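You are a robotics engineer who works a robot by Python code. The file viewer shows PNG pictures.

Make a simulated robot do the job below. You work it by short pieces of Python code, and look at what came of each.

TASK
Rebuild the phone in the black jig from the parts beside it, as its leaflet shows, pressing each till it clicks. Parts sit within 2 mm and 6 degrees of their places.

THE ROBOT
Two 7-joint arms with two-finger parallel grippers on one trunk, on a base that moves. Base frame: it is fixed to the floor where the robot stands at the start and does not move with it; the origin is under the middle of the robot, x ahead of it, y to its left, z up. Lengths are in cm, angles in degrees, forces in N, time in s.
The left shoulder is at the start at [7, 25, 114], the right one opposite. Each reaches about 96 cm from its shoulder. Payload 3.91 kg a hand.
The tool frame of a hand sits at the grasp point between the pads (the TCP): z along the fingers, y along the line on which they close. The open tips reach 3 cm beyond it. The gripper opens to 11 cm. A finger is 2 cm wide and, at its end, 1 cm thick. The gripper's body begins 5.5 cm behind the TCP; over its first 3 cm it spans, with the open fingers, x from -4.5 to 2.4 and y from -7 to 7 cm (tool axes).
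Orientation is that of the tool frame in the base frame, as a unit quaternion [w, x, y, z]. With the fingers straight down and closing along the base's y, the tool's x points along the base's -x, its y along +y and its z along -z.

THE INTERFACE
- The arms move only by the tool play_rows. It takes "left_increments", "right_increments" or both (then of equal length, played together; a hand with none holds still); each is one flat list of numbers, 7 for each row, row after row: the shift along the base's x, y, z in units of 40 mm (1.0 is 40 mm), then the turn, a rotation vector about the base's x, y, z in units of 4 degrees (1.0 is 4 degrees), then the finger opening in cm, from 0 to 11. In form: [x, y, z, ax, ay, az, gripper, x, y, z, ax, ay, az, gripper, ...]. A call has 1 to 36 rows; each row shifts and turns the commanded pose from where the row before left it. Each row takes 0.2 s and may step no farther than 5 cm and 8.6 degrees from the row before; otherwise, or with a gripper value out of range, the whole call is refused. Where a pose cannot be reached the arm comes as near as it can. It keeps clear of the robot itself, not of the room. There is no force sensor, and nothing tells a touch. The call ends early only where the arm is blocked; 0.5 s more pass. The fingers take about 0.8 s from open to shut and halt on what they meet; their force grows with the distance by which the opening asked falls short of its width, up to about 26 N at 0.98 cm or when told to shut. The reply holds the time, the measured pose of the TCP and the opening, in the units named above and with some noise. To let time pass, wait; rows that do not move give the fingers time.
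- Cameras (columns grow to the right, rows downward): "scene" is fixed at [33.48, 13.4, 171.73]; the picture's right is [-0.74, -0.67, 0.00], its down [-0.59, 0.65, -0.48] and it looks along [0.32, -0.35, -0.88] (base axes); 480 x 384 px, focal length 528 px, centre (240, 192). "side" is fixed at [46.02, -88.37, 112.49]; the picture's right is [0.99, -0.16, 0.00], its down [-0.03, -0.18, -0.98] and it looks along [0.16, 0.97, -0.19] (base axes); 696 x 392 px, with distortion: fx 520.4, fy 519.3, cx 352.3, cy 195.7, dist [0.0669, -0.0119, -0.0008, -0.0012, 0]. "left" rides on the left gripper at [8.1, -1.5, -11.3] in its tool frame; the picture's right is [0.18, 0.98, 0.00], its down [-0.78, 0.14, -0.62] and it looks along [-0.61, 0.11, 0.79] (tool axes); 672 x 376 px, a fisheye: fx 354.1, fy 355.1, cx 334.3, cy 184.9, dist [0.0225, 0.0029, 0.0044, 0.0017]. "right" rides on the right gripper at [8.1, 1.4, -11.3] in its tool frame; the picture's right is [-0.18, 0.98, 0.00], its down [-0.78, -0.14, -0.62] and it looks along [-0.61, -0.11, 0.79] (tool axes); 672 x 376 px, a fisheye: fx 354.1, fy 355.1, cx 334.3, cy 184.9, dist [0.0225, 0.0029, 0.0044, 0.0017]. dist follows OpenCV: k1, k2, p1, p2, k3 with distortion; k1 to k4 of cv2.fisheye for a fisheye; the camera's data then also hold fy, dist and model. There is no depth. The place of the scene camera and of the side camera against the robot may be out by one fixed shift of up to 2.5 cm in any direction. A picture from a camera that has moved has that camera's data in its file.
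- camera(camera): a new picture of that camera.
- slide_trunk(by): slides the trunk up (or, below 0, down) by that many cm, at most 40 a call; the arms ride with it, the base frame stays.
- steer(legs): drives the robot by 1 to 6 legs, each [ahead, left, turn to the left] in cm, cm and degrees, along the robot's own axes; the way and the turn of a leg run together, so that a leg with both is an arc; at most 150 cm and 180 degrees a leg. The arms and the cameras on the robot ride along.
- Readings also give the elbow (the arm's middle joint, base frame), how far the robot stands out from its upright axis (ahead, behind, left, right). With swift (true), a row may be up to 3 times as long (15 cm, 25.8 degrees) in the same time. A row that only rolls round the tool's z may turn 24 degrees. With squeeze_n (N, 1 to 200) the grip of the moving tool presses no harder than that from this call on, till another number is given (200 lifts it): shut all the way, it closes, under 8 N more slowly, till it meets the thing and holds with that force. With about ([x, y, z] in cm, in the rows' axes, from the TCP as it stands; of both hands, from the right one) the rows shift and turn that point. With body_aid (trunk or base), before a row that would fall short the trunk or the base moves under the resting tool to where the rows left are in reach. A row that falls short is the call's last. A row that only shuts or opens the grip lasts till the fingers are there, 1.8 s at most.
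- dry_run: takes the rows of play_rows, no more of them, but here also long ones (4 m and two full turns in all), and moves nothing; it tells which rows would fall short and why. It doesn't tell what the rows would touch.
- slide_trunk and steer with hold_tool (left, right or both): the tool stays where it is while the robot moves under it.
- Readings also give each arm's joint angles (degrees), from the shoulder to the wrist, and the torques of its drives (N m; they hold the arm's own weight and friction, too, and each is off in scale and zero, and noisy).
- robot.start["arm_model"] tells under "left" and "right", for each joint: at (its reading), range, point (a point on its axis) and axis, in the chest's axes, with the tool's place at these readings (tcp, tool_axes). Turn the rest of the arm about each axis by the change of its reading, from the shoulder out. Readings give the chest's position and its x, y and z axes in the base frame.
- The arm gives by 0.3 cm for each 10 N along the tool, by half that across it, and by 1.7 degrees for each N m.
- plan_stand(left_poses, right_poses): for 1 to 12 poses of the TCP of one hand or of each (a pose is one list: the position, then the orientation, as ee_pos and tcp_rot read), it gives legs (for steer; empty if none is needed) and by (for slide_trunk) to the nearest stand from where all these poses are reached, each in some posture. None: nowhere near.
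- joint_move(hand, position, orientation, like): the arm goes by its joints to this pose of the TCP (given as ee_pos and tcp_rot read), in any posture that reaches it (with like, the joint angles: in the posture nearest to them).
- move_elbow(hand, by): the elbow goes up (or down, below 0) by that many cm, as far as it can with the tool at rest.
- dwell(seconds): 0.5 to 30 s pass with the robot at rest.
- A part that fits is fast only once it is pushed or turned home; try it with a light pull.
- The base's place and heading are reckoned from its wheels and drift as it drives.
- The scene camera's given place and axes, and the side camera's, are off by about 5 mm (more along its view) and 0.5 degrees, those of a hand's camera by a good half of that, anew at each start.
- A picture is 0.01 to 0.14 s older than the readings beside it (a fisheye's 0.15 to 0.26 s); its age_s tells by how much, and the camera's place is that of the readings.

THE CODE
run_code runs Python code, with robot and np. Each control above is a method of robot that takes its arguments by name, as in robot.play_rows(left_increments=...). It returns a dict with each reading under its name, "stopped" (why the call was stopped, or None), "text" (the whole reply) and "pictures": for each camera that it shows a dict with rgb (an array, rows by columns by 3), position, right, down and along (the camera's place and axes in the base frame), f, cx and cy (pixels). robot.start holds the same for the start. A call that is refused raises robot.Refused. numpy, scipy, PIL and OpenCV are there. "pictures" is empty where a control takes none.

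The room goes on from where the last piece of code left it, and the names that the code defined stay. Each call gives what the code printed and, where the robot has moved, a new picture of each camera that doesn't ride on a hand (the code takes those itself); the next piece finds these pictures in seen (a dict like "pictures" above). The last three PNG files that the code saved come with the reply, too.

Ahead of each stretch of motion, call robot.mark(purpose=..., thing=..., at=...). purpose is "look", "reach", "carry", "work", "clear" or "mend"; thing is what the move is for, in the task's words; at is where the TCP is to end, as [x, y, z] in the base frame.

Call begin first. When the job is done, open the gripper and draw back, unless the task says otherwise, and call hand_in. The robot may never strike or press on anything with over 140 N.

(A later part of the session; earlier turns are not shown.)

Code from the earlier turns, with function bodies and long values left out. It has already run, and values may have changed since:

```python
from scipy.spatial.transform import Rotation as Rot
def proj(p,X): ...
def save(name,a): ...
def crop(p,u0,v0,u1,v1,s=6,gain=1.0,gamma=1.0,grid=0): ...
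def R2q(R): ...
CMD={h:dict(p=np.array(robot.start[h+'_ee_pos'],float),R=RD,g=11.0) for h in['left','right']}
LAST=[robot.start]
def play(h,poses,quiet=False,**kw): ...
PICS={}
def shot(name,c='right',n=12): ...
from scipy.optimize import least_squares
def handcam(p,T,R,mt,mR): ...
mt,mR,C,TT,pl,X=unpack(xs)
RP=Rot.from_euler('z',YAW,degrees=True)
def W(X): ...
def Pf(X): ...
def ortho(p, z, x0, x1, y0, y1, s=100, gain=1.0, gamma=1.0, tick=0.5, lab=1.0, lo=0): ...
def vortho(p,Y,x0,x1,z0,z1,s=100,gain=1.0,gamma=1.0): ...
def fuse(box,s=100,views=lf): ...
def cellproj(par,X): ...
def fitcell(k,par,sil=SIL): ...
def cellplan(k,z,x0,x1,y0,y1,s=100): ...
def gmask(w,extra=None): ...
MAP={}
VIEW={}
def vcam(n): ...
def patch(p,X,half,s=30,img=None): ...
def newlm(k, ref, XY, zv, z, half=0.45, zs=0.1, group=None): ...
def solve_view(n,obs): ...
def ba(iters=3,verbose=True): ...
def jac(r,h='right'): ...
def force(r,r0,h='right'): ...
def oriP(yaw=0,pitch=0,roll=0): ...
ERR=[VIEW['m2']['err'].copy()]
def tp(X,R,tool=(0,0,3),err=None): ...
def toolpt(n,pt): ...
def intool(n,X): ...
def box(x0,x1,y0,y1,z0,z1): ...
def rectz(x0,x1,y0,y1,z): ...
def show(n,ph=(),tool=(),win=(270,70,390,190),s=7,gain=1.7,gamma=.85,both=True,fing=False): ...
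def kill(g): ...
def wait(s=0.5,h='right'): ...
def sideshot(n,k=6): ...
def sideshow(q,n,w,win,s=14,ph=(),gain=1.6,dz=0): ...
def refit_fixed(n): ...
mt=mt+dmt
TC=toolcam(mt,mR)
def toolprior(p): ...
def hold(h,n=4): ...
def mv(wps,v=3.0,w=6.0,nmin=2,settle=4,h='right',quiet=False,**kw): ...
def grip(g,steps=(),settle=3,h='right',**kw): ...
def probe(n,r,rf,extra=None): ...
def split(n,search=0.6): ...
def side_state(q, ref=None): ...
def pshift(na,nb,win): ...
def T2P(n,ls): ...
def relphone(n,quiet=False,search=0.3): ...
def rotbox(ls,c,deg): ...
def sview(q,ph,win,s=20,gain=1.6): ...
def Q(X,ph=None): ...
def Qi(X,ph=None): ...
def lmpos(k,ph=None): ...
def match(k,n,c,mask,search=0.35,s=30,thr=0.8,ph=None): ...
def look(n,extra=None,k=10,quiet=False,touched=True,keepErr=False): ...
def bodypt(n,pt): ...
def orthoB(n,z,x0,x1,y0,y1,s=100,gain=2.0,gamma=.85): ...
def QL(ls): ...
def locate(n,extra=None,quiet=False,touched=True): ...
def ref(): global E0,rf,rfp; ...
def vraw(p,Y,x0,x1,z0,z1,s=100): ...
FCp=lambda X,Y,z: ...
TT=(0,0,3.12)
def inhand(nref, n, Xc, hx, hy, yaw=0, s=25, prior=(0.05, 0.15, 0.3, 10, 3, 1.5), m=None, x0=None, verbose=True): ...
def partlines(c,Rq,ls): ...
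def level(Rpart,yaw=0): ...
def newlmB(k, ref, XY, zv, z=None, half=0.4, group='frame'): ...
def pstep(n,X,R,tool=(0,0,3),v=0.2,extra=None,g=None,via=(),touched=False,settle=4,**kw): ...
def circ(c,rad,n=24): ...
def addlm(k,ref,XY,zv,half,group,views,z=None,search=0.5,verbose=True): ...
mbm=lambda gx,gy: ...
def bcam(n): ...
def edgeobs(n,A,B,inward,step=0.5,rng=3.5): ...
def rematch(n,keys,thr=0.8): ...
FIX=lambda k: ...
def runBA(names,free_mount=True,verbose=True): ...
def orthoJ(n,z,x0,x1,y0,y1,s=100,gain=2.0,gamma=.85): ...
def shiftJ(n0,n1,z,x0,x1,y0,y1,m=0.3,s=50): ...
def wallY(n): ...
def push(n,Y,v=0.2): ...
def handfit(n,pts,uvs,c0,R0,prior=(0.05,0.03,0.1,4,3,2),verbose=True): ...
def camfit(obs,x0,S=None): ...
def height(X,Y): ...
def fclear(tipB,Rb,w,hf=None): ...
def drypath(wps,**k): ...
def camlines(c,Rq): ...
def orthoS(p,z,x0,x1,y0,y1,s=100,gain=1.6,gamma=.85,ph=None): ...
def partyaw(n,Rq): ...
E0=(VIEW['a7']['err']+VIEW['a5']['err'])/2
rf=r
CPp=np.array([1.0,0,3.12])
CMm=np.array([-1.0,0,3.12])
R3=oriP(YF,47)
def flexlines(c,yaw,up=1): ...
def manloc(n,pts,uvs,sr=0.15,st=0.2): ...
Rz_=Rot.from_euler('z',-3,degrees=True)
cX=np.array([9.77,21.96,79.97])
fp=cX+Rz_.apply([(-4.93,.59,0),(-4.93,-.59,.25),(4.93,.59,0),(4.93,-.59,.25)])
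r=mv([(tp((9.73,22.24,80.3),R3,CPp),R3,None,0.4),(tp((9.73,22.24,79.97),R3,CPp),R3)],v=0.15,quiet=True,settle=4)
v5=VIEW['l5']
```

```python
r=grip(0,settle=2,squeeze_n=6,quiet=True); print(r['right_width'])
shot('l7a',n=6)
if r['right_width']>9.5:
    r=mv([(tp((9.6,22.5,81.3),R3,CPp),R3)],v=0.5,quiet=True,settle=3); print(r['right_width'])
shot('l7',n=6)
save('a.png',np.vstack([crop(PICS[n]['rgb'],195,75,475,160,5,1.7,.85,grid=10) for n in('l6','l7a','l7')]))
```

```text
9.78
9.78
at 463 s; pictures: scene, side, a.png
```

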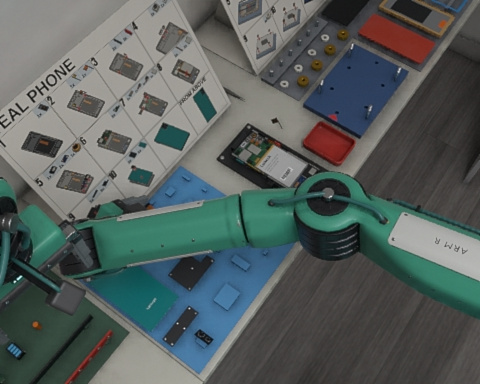

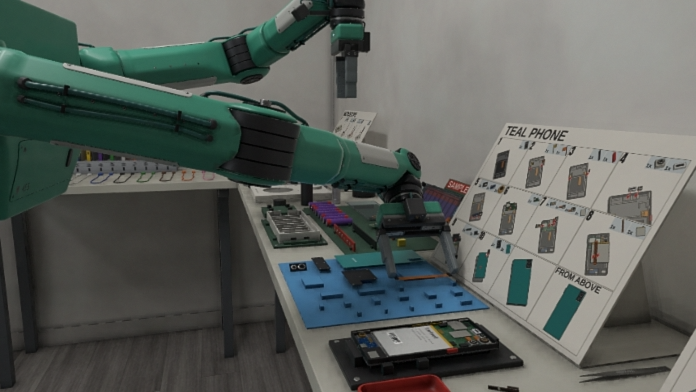

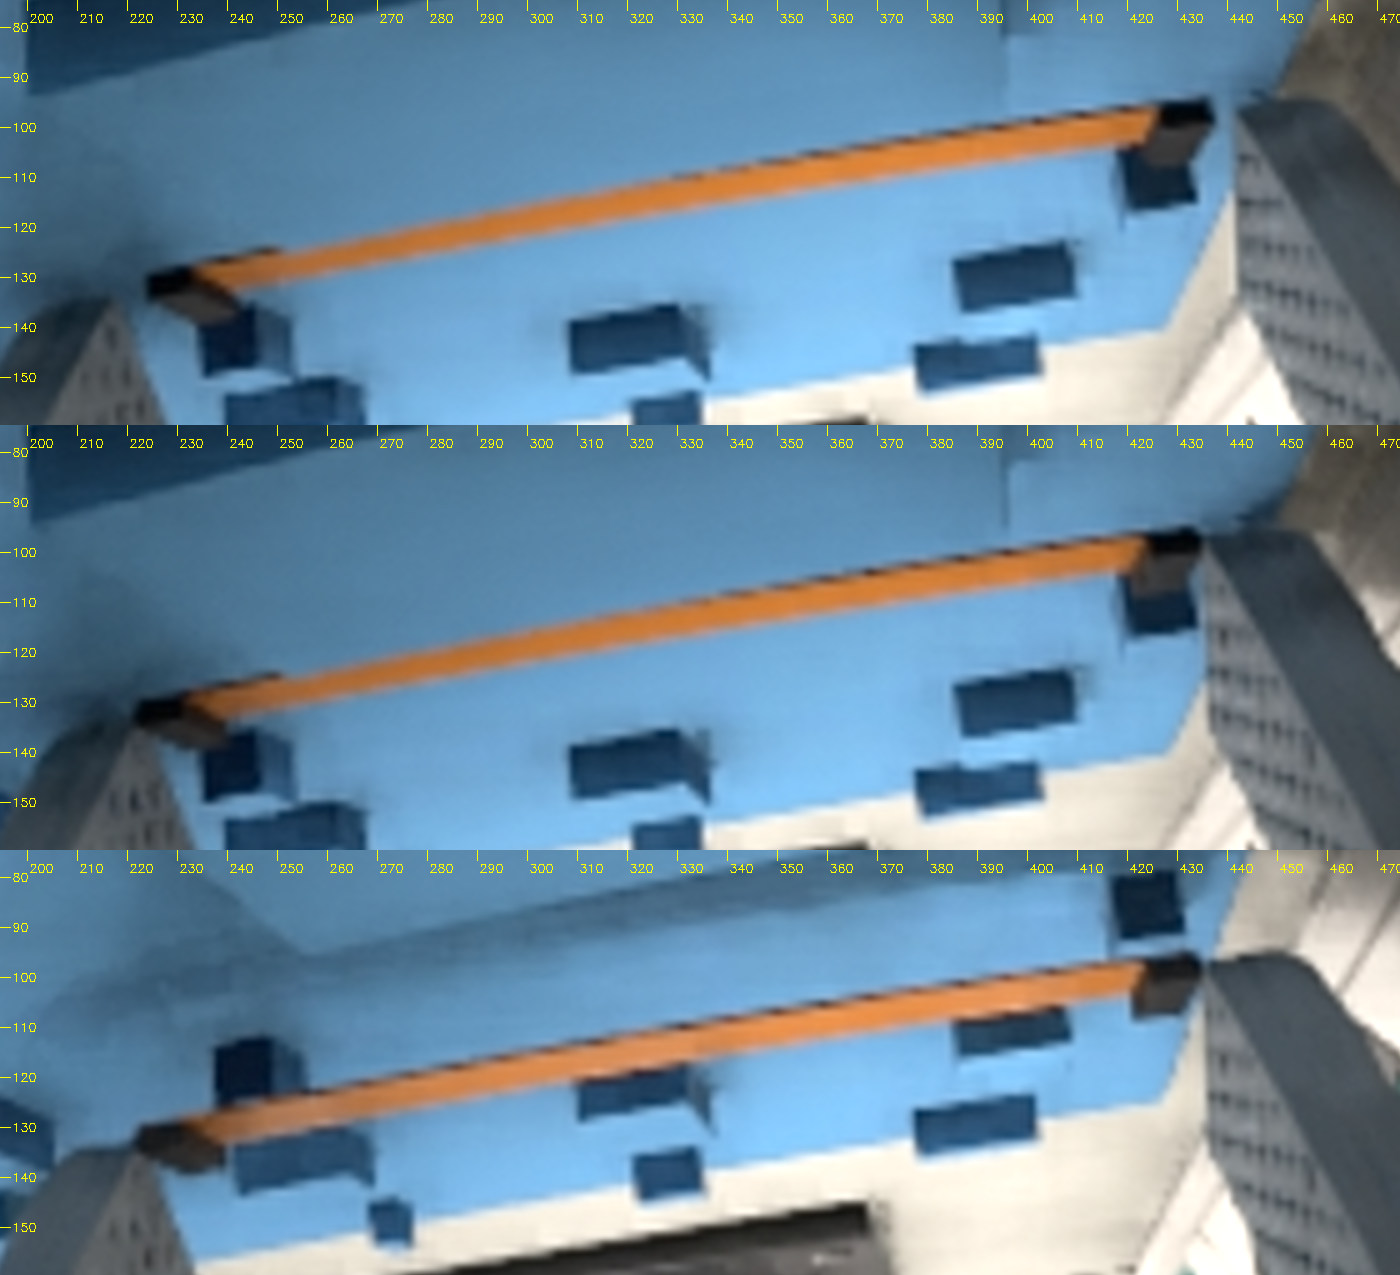

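```python
R4=oriP(-90,-58); ERR[0]=RP.apply([-0.01,0.28,0.42])
robot.mark(purpose='mend',thing='long flex',at=tp((9.6,26.9,81.85),R4,CPp).round(1).tolist())
wps=[(tp((9.6,Y,z),oriP(yw,pt),CPp),oriP(yw,pt)) for yw,pt,Y,z in[(-92.5,35,23.0,82.1),(-92,10,24.8,82.4),(-91,-25,26.5,82.6),(-90,-58,26.9,82.35)]]
drypath(wps,v=3,w=7,ease=False)
r=mv(wps,v=1.2,w=6.5,settle=4); print(r['right_elbow'],r['right_joint angles'])
look('l8',keepErr=True); print(toolpt('l8',CPp),toolpt('l8',CMm))
save('a.png',crop(vcam('l8'),100,0,572,260,3,1.6,.85,grid=10))
sd=sideshot('sd17',12); save('b.png',crop(sd,370,230,470,300,12,1.5,.85,grid=5))
```

```text
17 every row is in reach
right t 468.8 pos [72.56 -7.24 83.41] err [-0.02  0.27  0.67] rot err [ 0.07 -0.03 -0.28] w 9.78 stopped None
[39.44, -36.76, 93.26] [55.2, 19.2, -47.4, 56.4, -76.8, 76.6, -78.3]
l8 fixed 8 phone 0 rms 0.15 bad [] sd [0.024 0.02  0.035] err [-0.05   0.086  0.299] rot [ 0.08 -0.04 -0.26] PH [ 0.02 -0.01  0.12]
[ 9.5757187  26.70680629 82.23305281] [ 9.57210006 25.64909832 80.53563101]
at 469 s; pictures: scene, side, a.png, b.png
```

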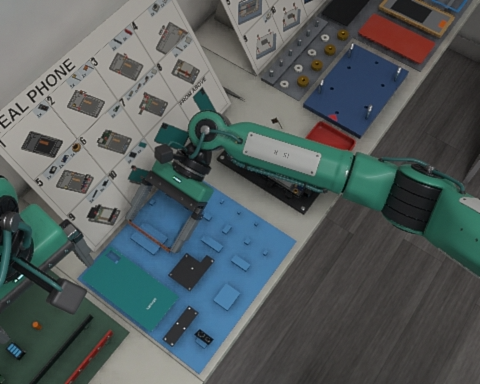

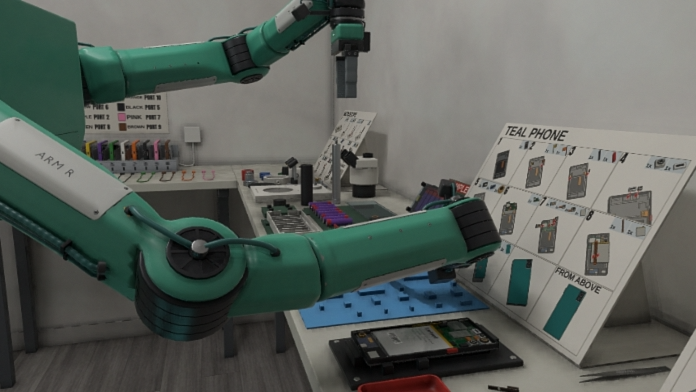

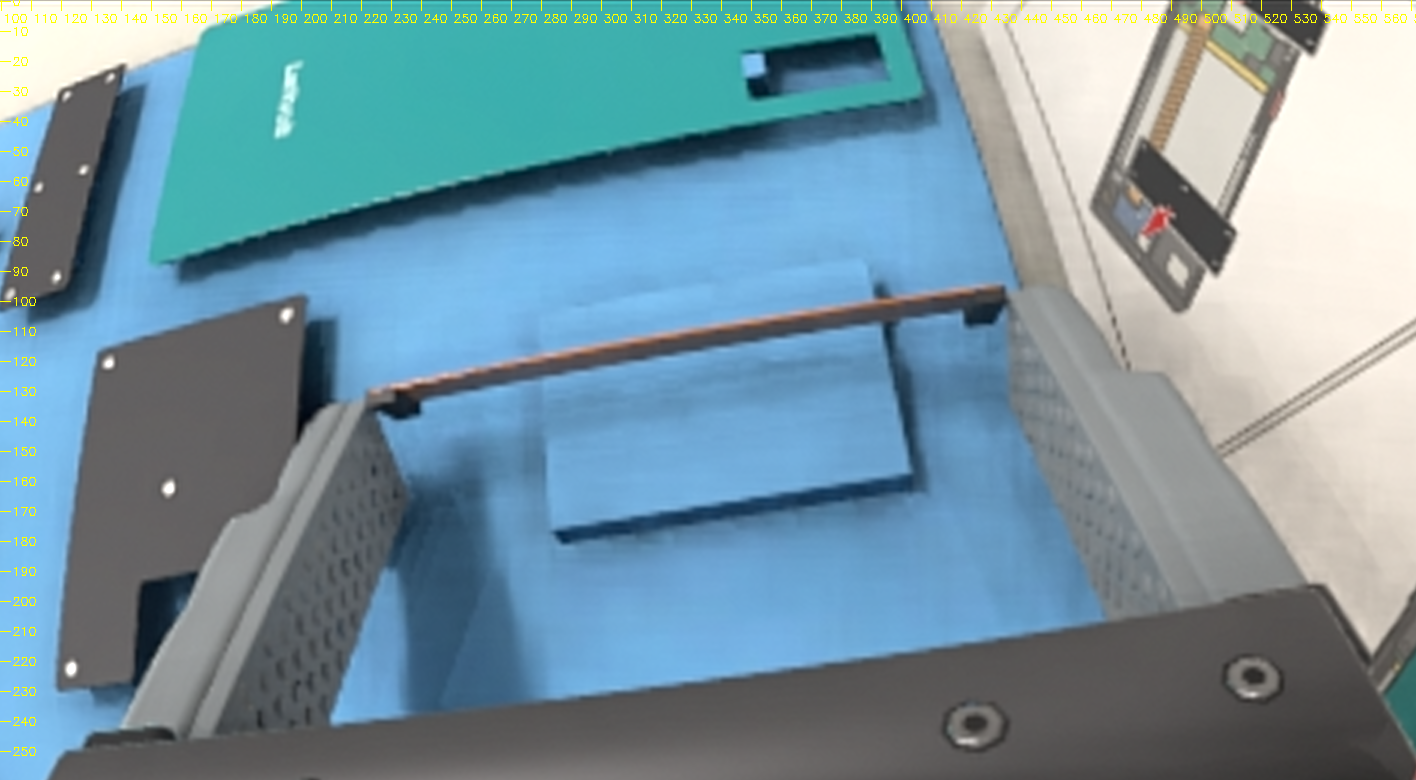

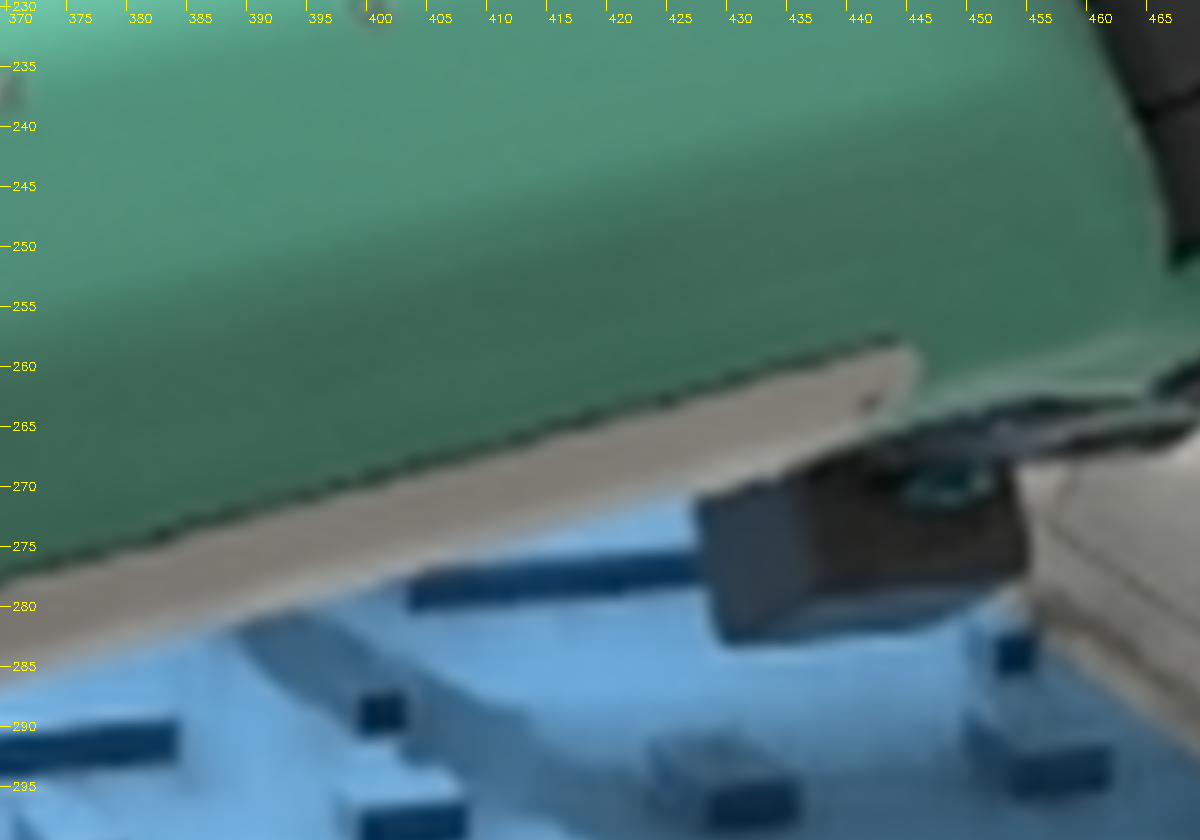

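```python
ERR[0]=VIEW['l8']['err'].copy(); R4=oriP(-90,-60)
r=mv([(tp((9.6,25.85,80.1),R4,CMm),R4)],v=0.25,w=1.5,quiet=True,settle=2)
c_=CMD['right']
r=play('right',[(c_['p'],R4,g) for g in(10.2,10.4,10.4,10.4,10.4,10.4)],True)
shot('l9a',n=4)
save('b.png',crop(PICS['l9a']['rgb'],180,60,480,220,4,1.6,.85,grid=10))
R1=oriP(-90,0)
wps=[(tp((9.6,Y,z),oriP(-90,pt),TT),oriP(-90,pt)) for pt,Y,z in[(-50,26.4,81.6),(-25,26.5,81.9),(0,26.5,81.9)]]
r=mv(wps,v=1.2,w=7,quiet=True,settle=4)
look('l9'); print(toolpt('l9',TT))
save('a.png',ortho(vcam('l9'),80.83,3,16.5,23,30,100,1.6,.85))
```

```text
l9 fixed 5 phone 0 rms 0.24 bad [] sd [0.039 0.023 0.044] err [0.083 0.153 0.417] rot [ 0.11  0.02 -0.12] PH [ 0.02 -0.01  0.12]
[ 9.73217869 26.57325836 82.01782112]
at 475 s; pictures: scene, side, b.png, a.png
```

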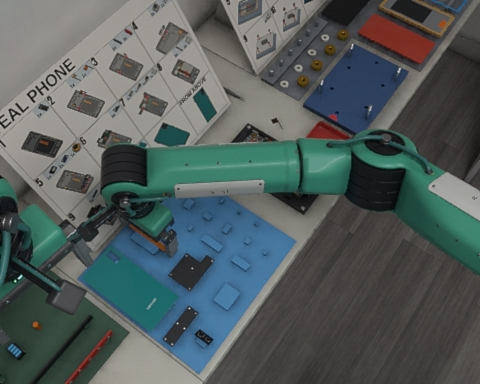

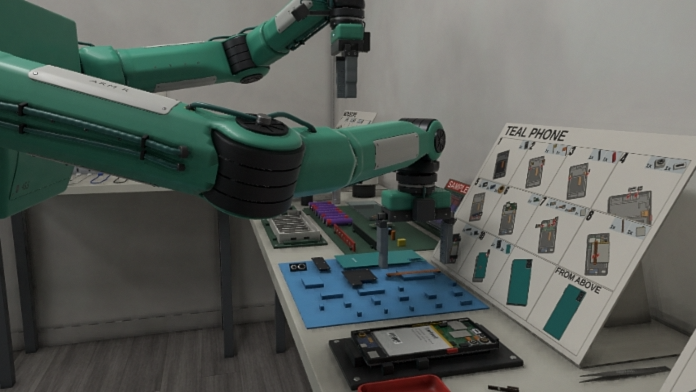

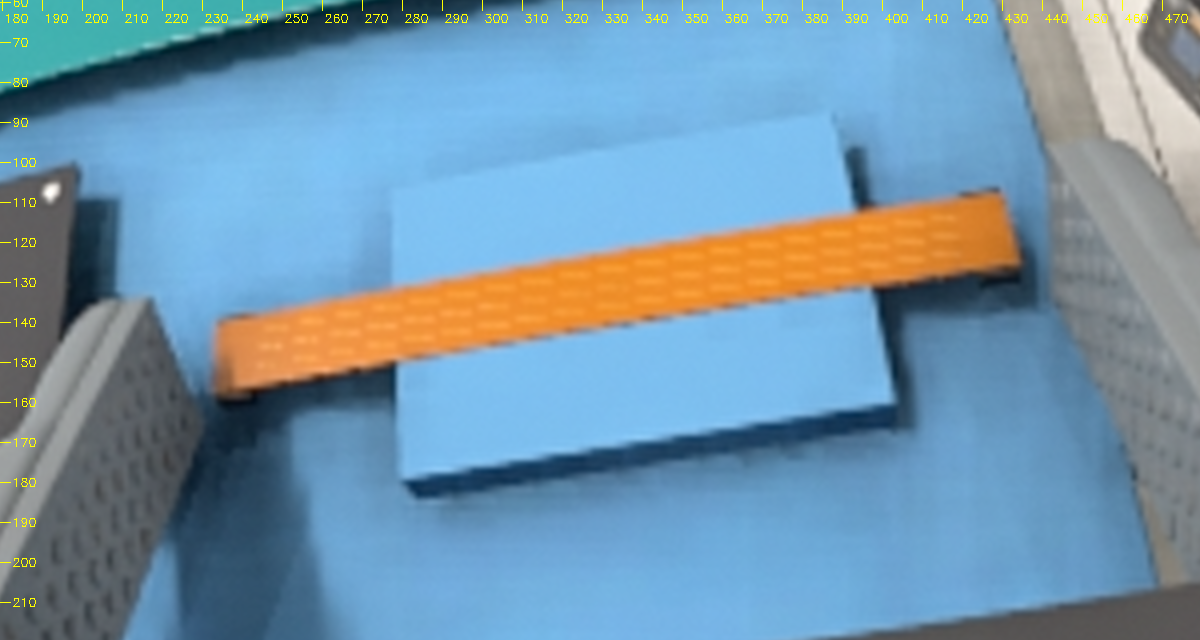

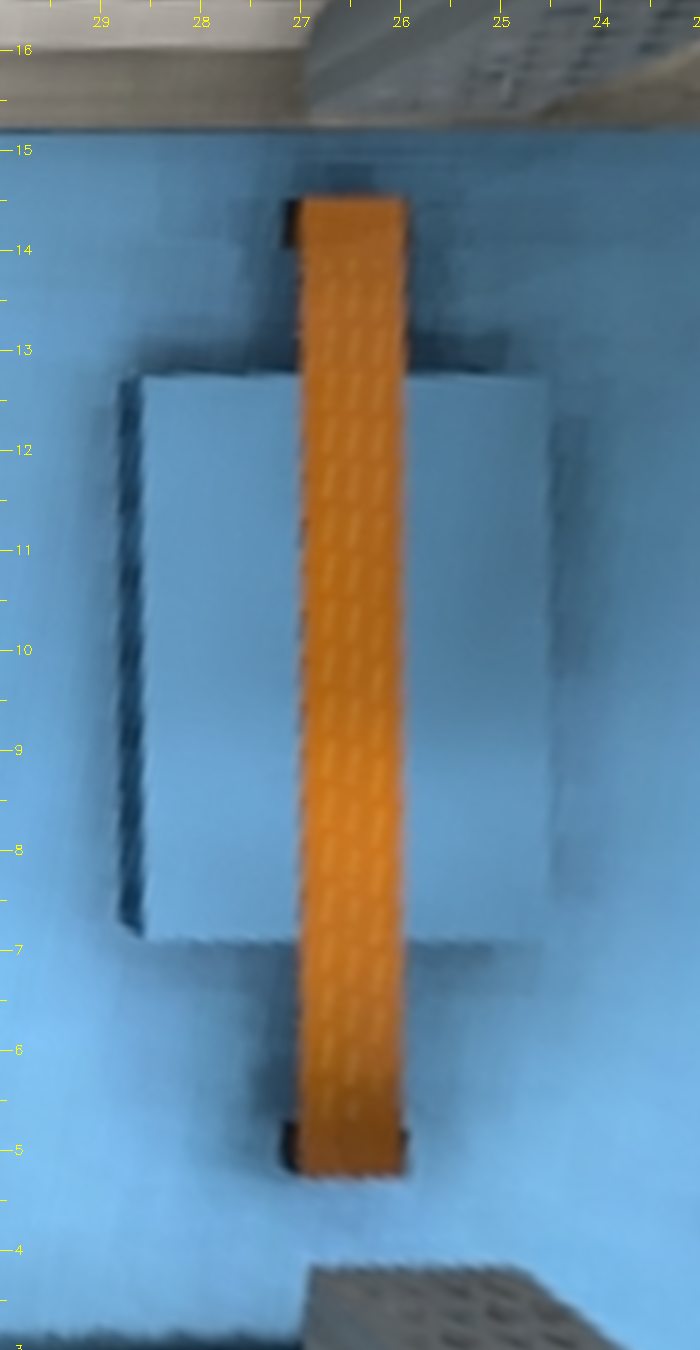

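```python
robot.mark(purpose='reach',thing='long flex',at=tp((9.635,26.48,80.55),R1,TT).round(1).tolist())
ERR[0]=RP.apply([0.03,0.2,0.43])
r=mv([(tp((9.62,26.48,80.53),R1,TT),R1,10.4)],v=0.6,quiet=True,settle=4)
look('l10'); print(toolpt('l10',TT))
save('a.png',crop(PICS['l10']['rgb'],195,85,475,180,5,1.7,.85,grid=10))
```

```text
l10 fixed 3 phone 0 rms 0.25 bad [] sd [0.056 0.026 0.055] err [0.012 0.167 0.412] rot [ 0.13  0.05 -0.12] PH [ 0.02 -0.01  0.12]
[ 9.5996974  26.45378609 80.5117465 ]
at 477 s; pictures: scene, side, a.png
```

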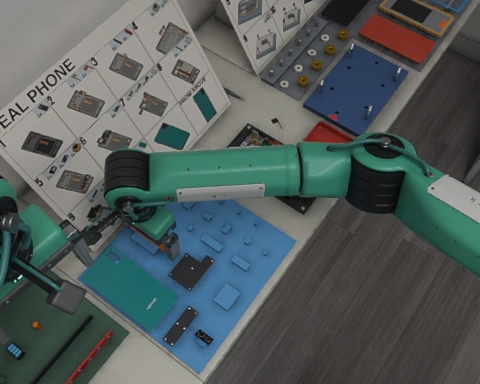

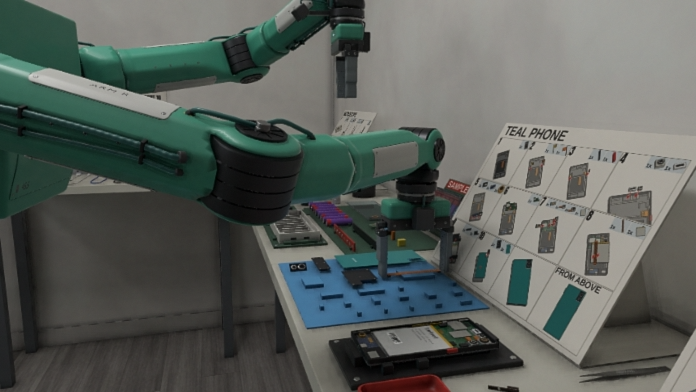

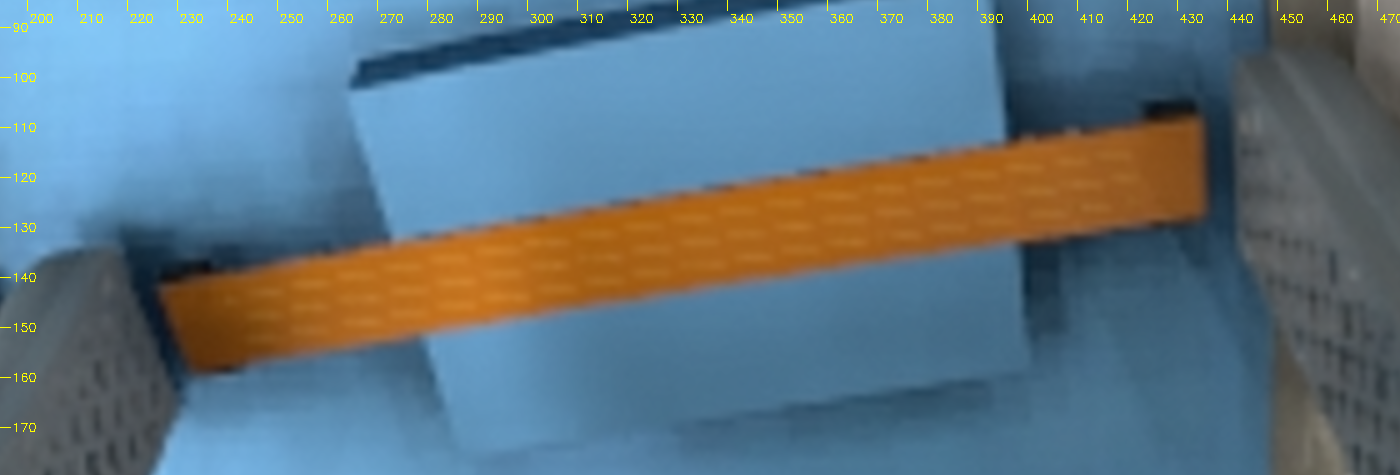

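```python
r=grip(0,settle=2,squeeze_n=5,quiet=True); print(r['right_width'])
shot('l11',n=8); VIEW['l11']=dict(VIEW['l10']); VIEW['l11']['w']=r['right_width']+0.05
cL0=intool('l10',(9.635,26.48,80.84)); RL0=VIEW['l10']['R'].inv()*RP; print(cL0)
pts=np.array([(-4.9,0.52,0),(4.9,0.52,0),(4.9,-0.52,0),(-4.9,-0.52,0)]); print(proj(TC,cL0+RL0.apply(pts)).round(1))
save('a.png',np.vstack([np.hstack([crop(PICS[n]['rgb'],*w_,12,1.7,.85,grid=5) for w_ in[(210,128,260,168),(400,98,450,138)]]) for n in('l10','l11')]))
```

```text
9.78
[0.02703689 0.03503865 2.79178498]
[[226.6 141.9]
 [435.3 107.5]
 [436.  127.6]
 [233.8 159.7]]
at 479 s; pictures: scene, side, a.png
```

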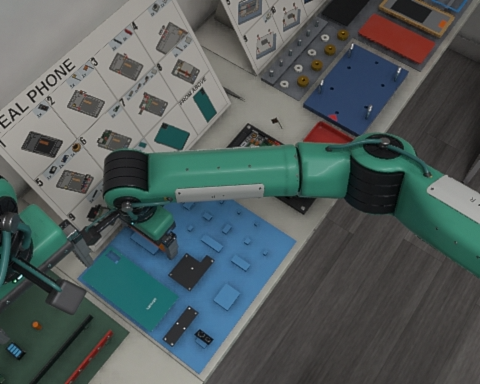

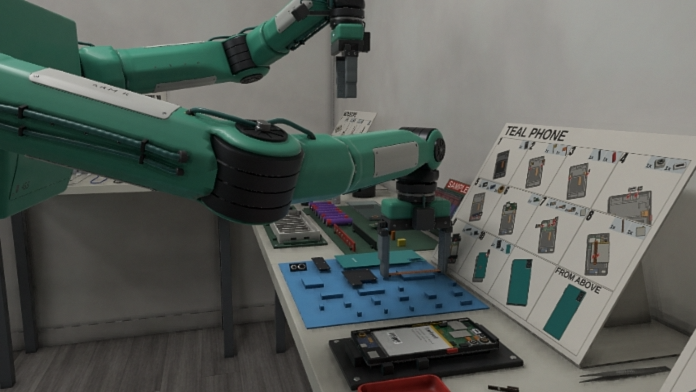

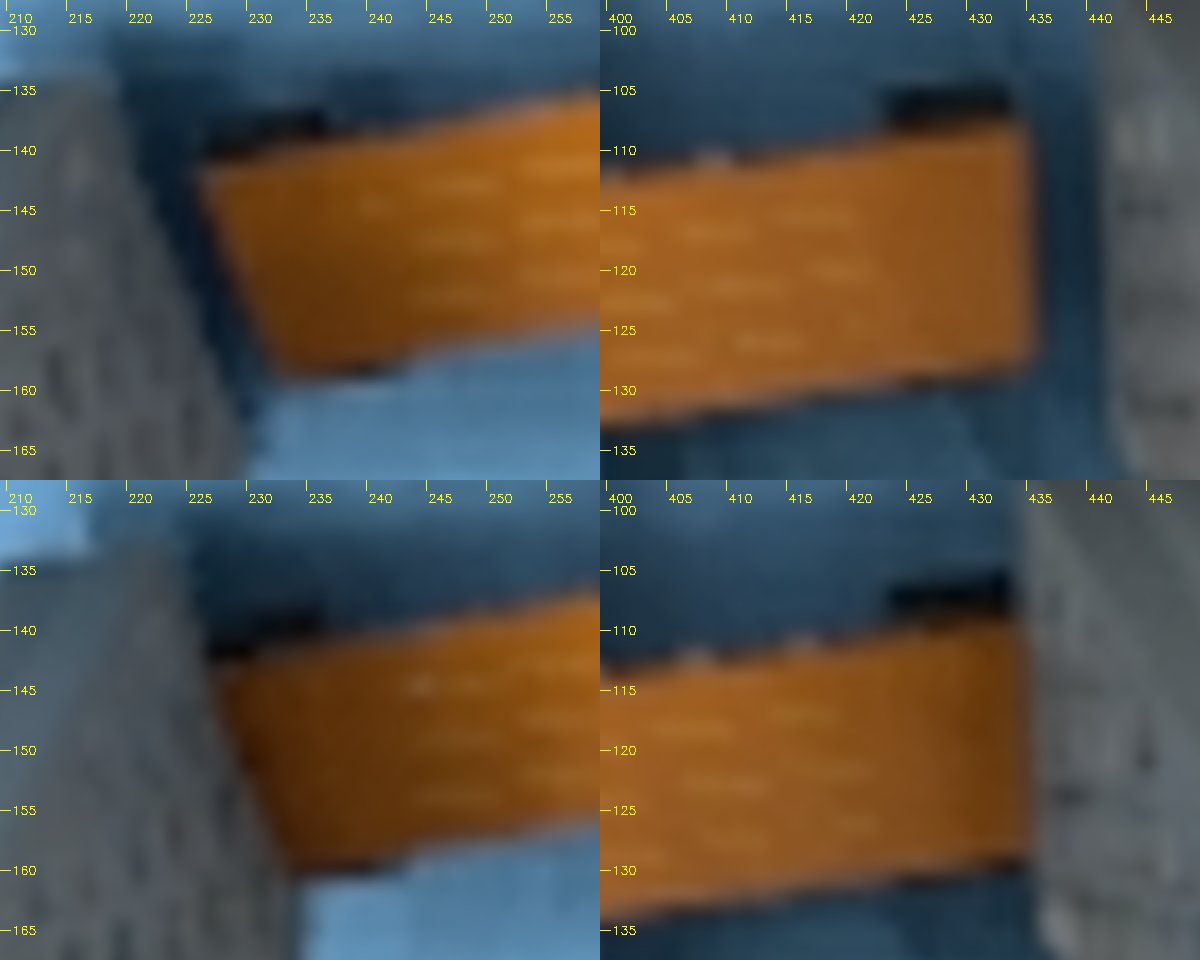

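```python
cL,RL=inhand('l10','l11',(9.635,26.48,80.84),4.4,0.62,s=20,prior=(0.08,0.05,0.08,1,3,0.5))
Rp=level(RL); print((Rp*oriP(-90).inv()).as_rotvec(degrees=True).round(2)); Rp=oriP(-90+(Rp*oriP(-90).inv()).as_rotvec(degrees=True)[2],0)
EX=[tuple(cL+RL.apply((x,y,z))) for x in(-5,5) for y in(-.65,.65) for z in(0,-0.3)]
robot.mark(purpose='carry',thing='long flex',at=tp(Q((-1.5,1.6,82.42)),Rp,cL).round(1).tolist())
r=mv([(tp((9.4,26.0,82.6),R1,cL),R1,None,1.0),(tp((8.0,22.5,84.0),R1,cL),R1,None,2.4),(tp(Q((-0.9,3.0,84.0)),Rp,cL),Rp,None,3.0),(tp(Q((-1.5,1.6,83.1)),Rp,cL),Rp,None,1.0)],quiet=True,settle=4)
look('l12',extra=EX); print(r['right_width'])
print(bodypt('l12',cL),bodypt('l12',TT),partyaw('l12',RL))
save('a.png',show('l12',ph=QL(rectz(-6.4,3.4,1.08,2.12,82.07)),tool=partlines(cL,RL,rectz(-4.9,4.9,-.52,.52,0)),win=(190,60,480,190),s=5,both=False))
for n in ('a8','a9'):
    pass
save('b.png',np.vstack([np.hstack([orthoB(n,81.84,x0,x0+1.6,0.4,2.8,200,1.6) for n in('a9','a8','l12')]) for x0 in(2.4,-6.9)]))
```

```text
centre in tool [-0.041  0.007  2.79 ] was [0.027 0.035 2.792] rot about tool xyz [-0.  -1.2 -0.1] sd [0.03 0.02 0.05 0.62 1.28 0.34] rms 0.13142857142857142
[ 1.27  0.22 -0.09]
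l12 fixed 4 phone 11 rms 0.44 bad ['u8', 'w2'] sd [0.019 0.016 0.02 ] err [0.04  0.049 0.408] rot [ 0.05  0.18 -0.05] PH [ 0.   -0.02 -0.09]
9.78
[-1.46478464  1.48272984 83.09581703] [-1.47250237  1.52400305 82.76581144] [-1.22  0.1   0.17]
at 483 s; pictures: scene, side, a.png, b.png
```

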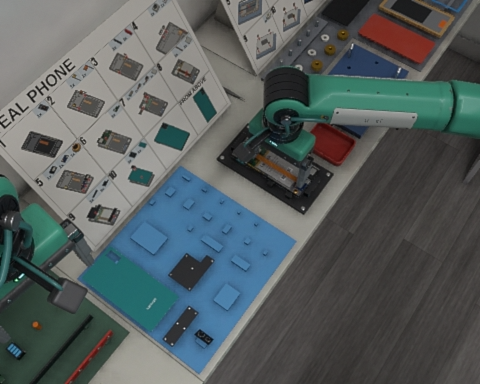

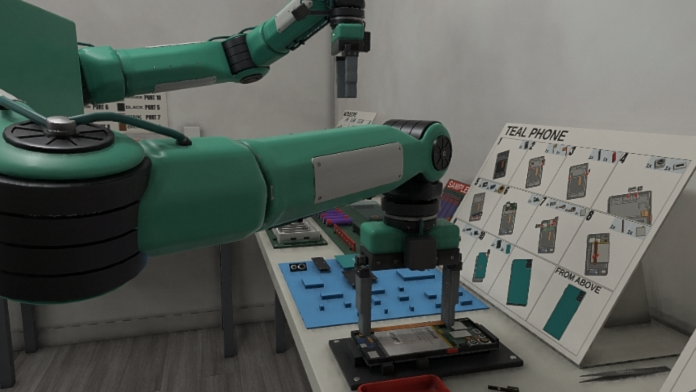

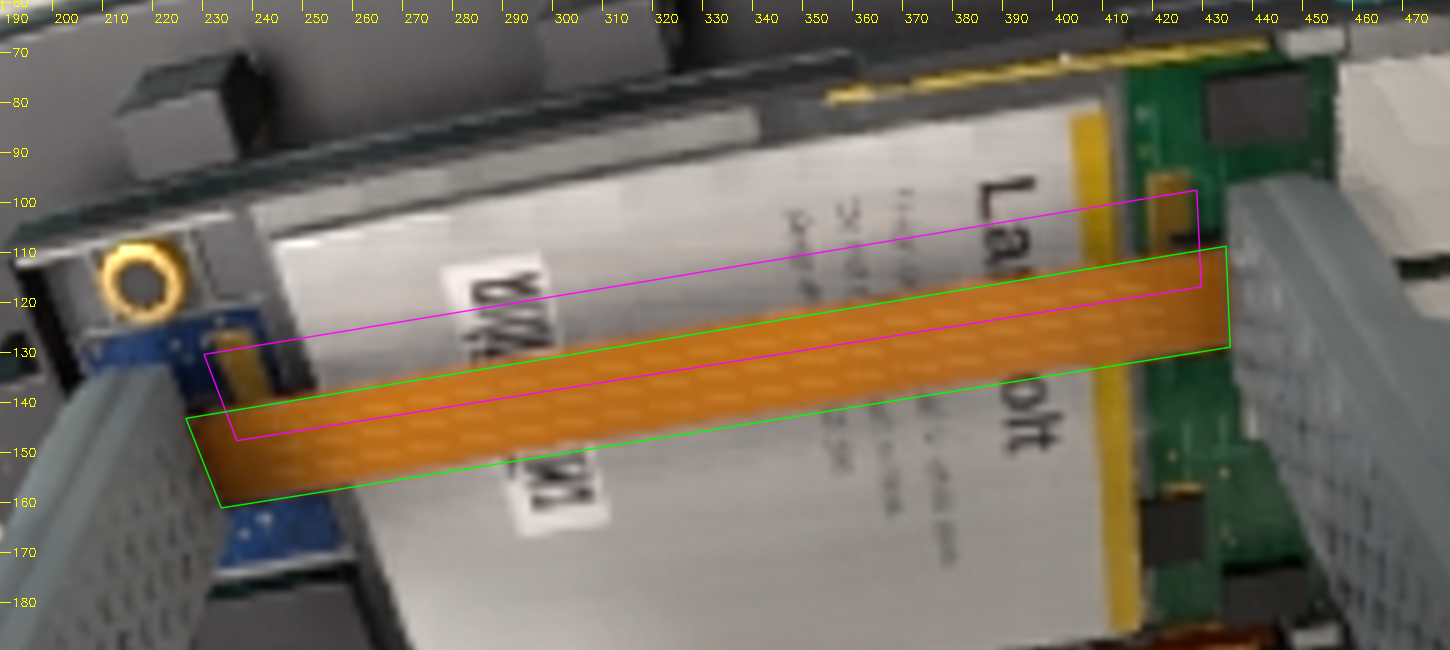

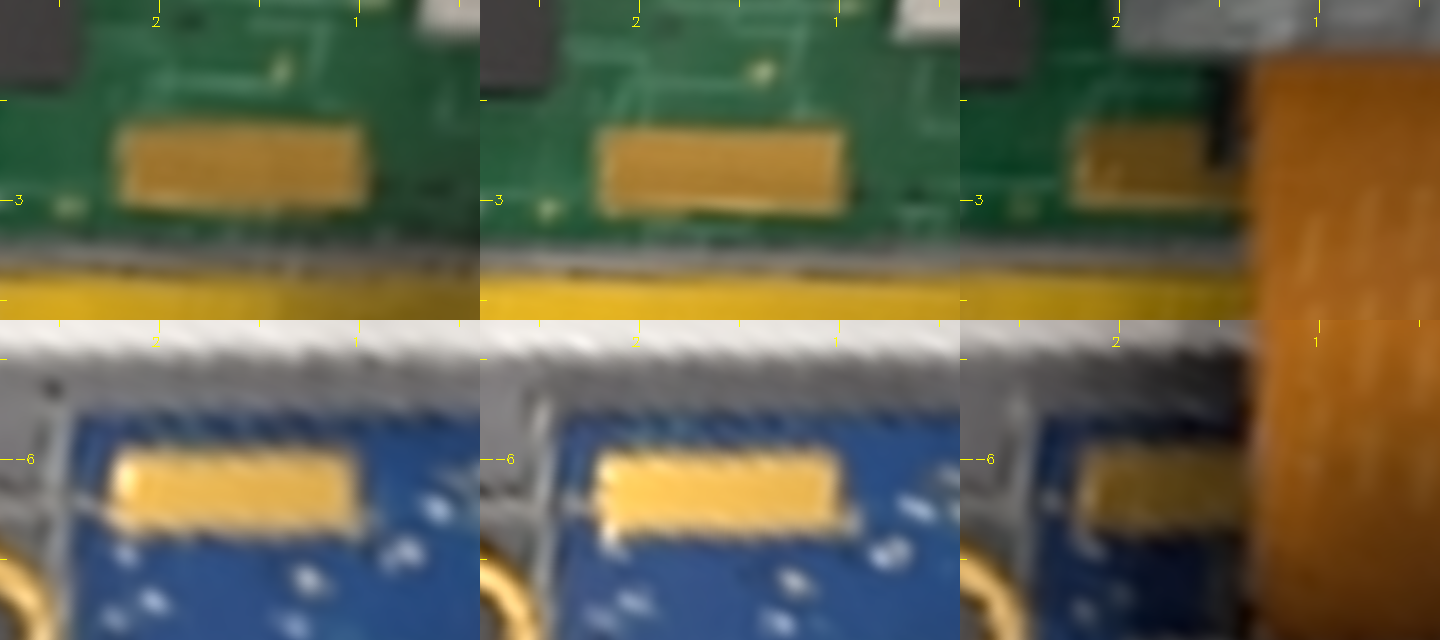

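```python
ref(); Rp=Rot.from_euler('z',-0.2,degrees=True)*Rp
for k in('g1','h1'): MAP[k]['alive']=False
r=pstep('l13',(-1.5,1.61,82.42),Rp,cL,v=0.2,extra=EX,via=[((-1.5,1.62,82.7),0.3)])
print(partyaw('l13',RL),bodypt('l13',TT))
save('a.png',show('l13',ph=QL(rectz(-6.4,3.4,1.08,2.12,82.42)+rectz(-6.37,-5.95,1.0,2.2,81.84)+rectz(2.95,3.37,1.0,2.2,81.84)),tool=partlines(cL,RL,rectz(-4.9,4.9,-.52,.52,0)),win=(190,60,480,190),s=5,both=False))
```

```text
l13 cmd [-1.5   1.61 82.42] F [0.9 0.6 0.2] pt on body [-1.518  1.627 82.455] w 9.78 PH [ 0.   -0.02 -0.14] n 11 
[-1.19  0.05  0.25] [-1.52564286  1.66863279 82.12539558]
at 485 s; pictures: scene, side, a.png
```

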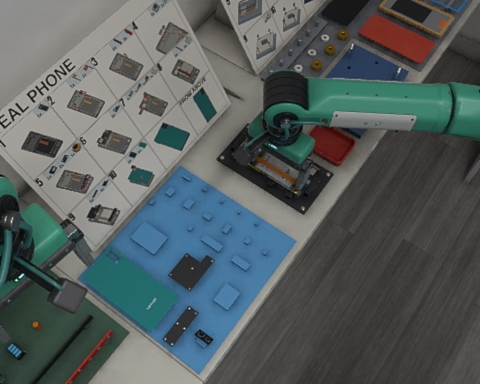

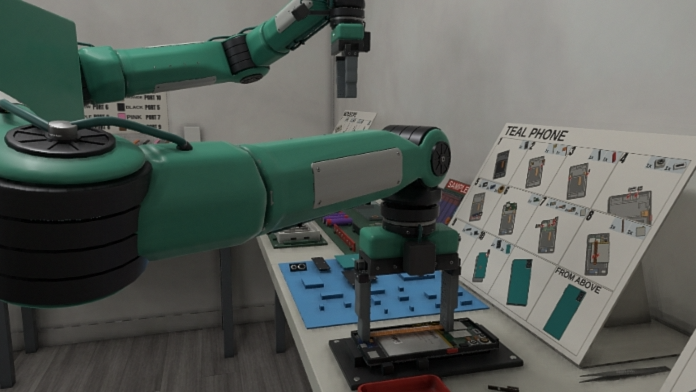

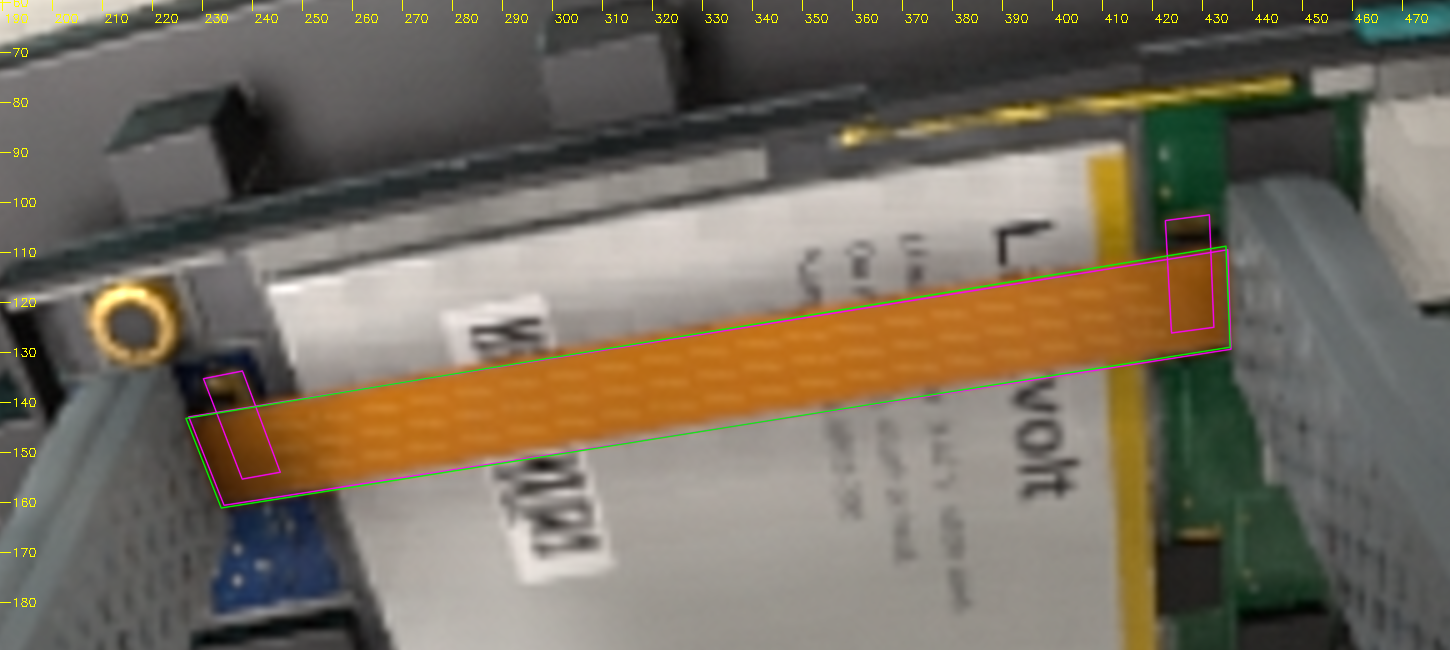

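```python
p=tp(Q((-1.49,1.58,82.40)),Rp,cL,err=E0)
up=[(p+[0,0,z],Rp,g) for z,g in((0.2,10.2),(0.5,10.2),(0.6,10.2),(0.6,8.3),(0.6,8.3),(0.6,8.3),(0.6,8.3),(0.6,8.3))]
r=play('right',[(p,Rp,0)]*2+[(p,Rp,g) for g in(10.15,10.2,10.2,10.2)]+up,True)
EXb=[(x,y,z) for x in(-0.7,0.7) for y in(-5,5) for z in(3.5,3.9)]
look('l14',extra=EXb,keepErr=True); print(bodypt('l14',TT),r['right_width'])
sd=sideshot('sd18',16)
save('a.png',np.hstack([orthoB('l14',82.25,-7,4,-0.5,4,100,1.4),orthoS(sd,82.25,-7,4,-0.5,4,100,1.4)]))
```

```text
l14 fixed 4 phone 6 rms 0.46 bad ['u8', 'w2'] sd [0.018 0.015 0.019] err [0.036 0.071 0.355] rot [-0.35 -0.04 -0.23] PH [-0.04  0.02  0.  ]
[-1.45598308  1.59495895 82.61757623] 8.37
at 489 s; pictures: scene, side, a.png
```

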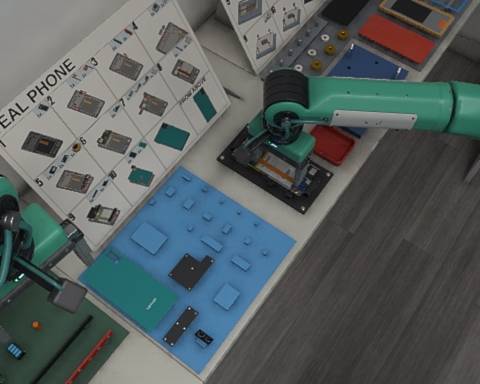

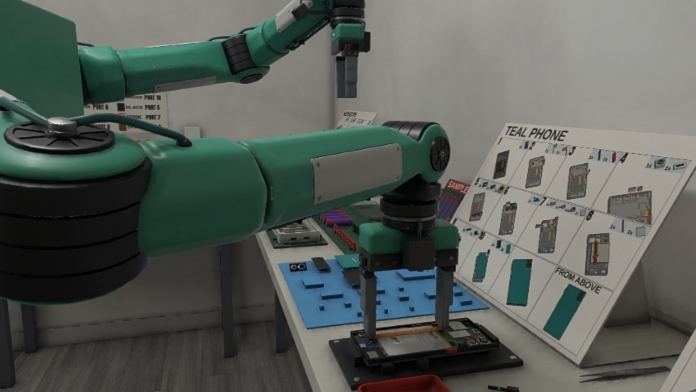

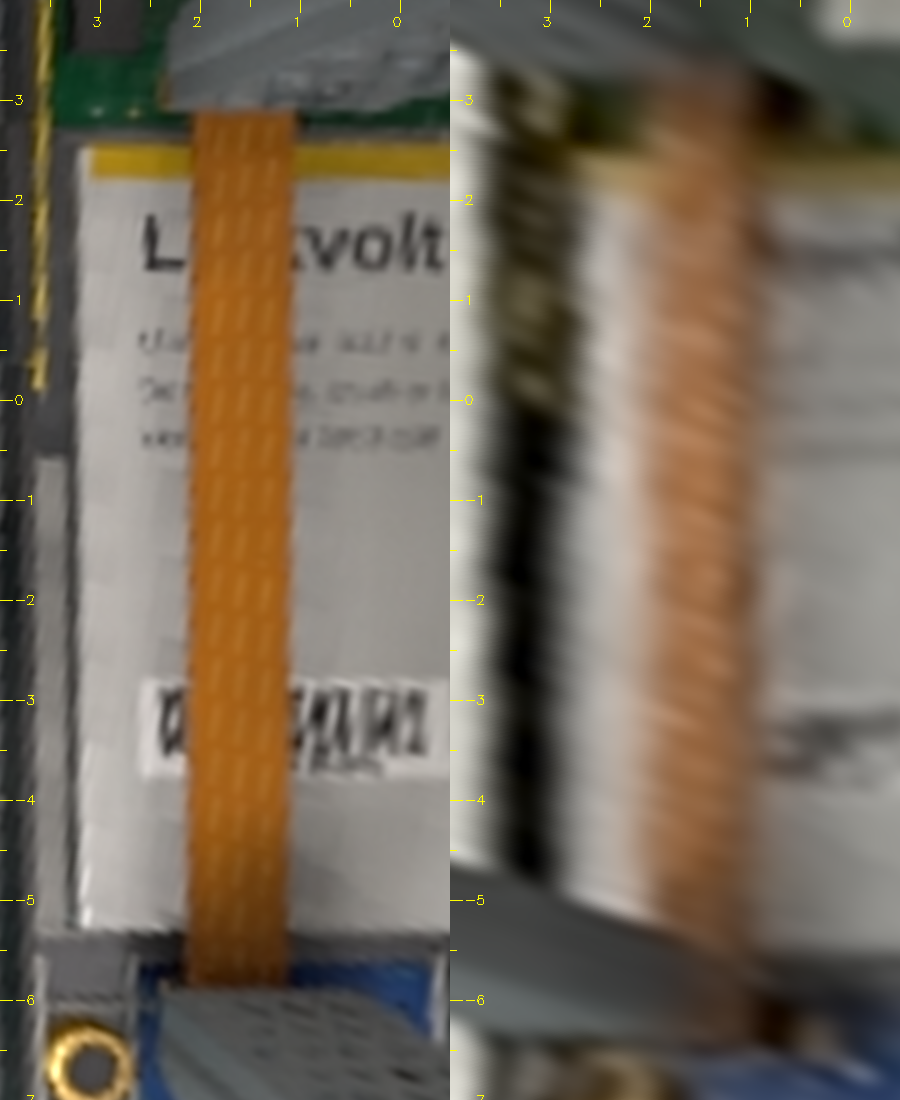

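```python
robot.mark(purpose='work',thing='long flex',at=tp(Q((-1.5,1.5,82.05)),Rp,TT,err=E0).round(1).tolist())
rf=LAST[0]
r=pstep('l15',(-1.5,1.48,81.45),Rp,TT,v=0.15,extra=[(x,y,z) for x in(-0.7,0.8) for y in(-5,5) for z in(3.0,3.3)],squeeze_n=200)
sd=sideshot('sd19',16)
save('a.png',np.hstack([orthoB('l15',82.06,-7,4,-0.5,4,100,1.4),orthoS(sd,82.06,-7,4,-0.5,4,100,1.4)]))
```

```text
l15 cmd [-1.5   1.48 81.45] F [-3.8 -2.1 12. ] pt on body [-1.503  1.546 82.069] w 8.37 PH [-0.04  0.02 -0.  ] n 10
at 492 s; pictures: scene, side, a.png
```

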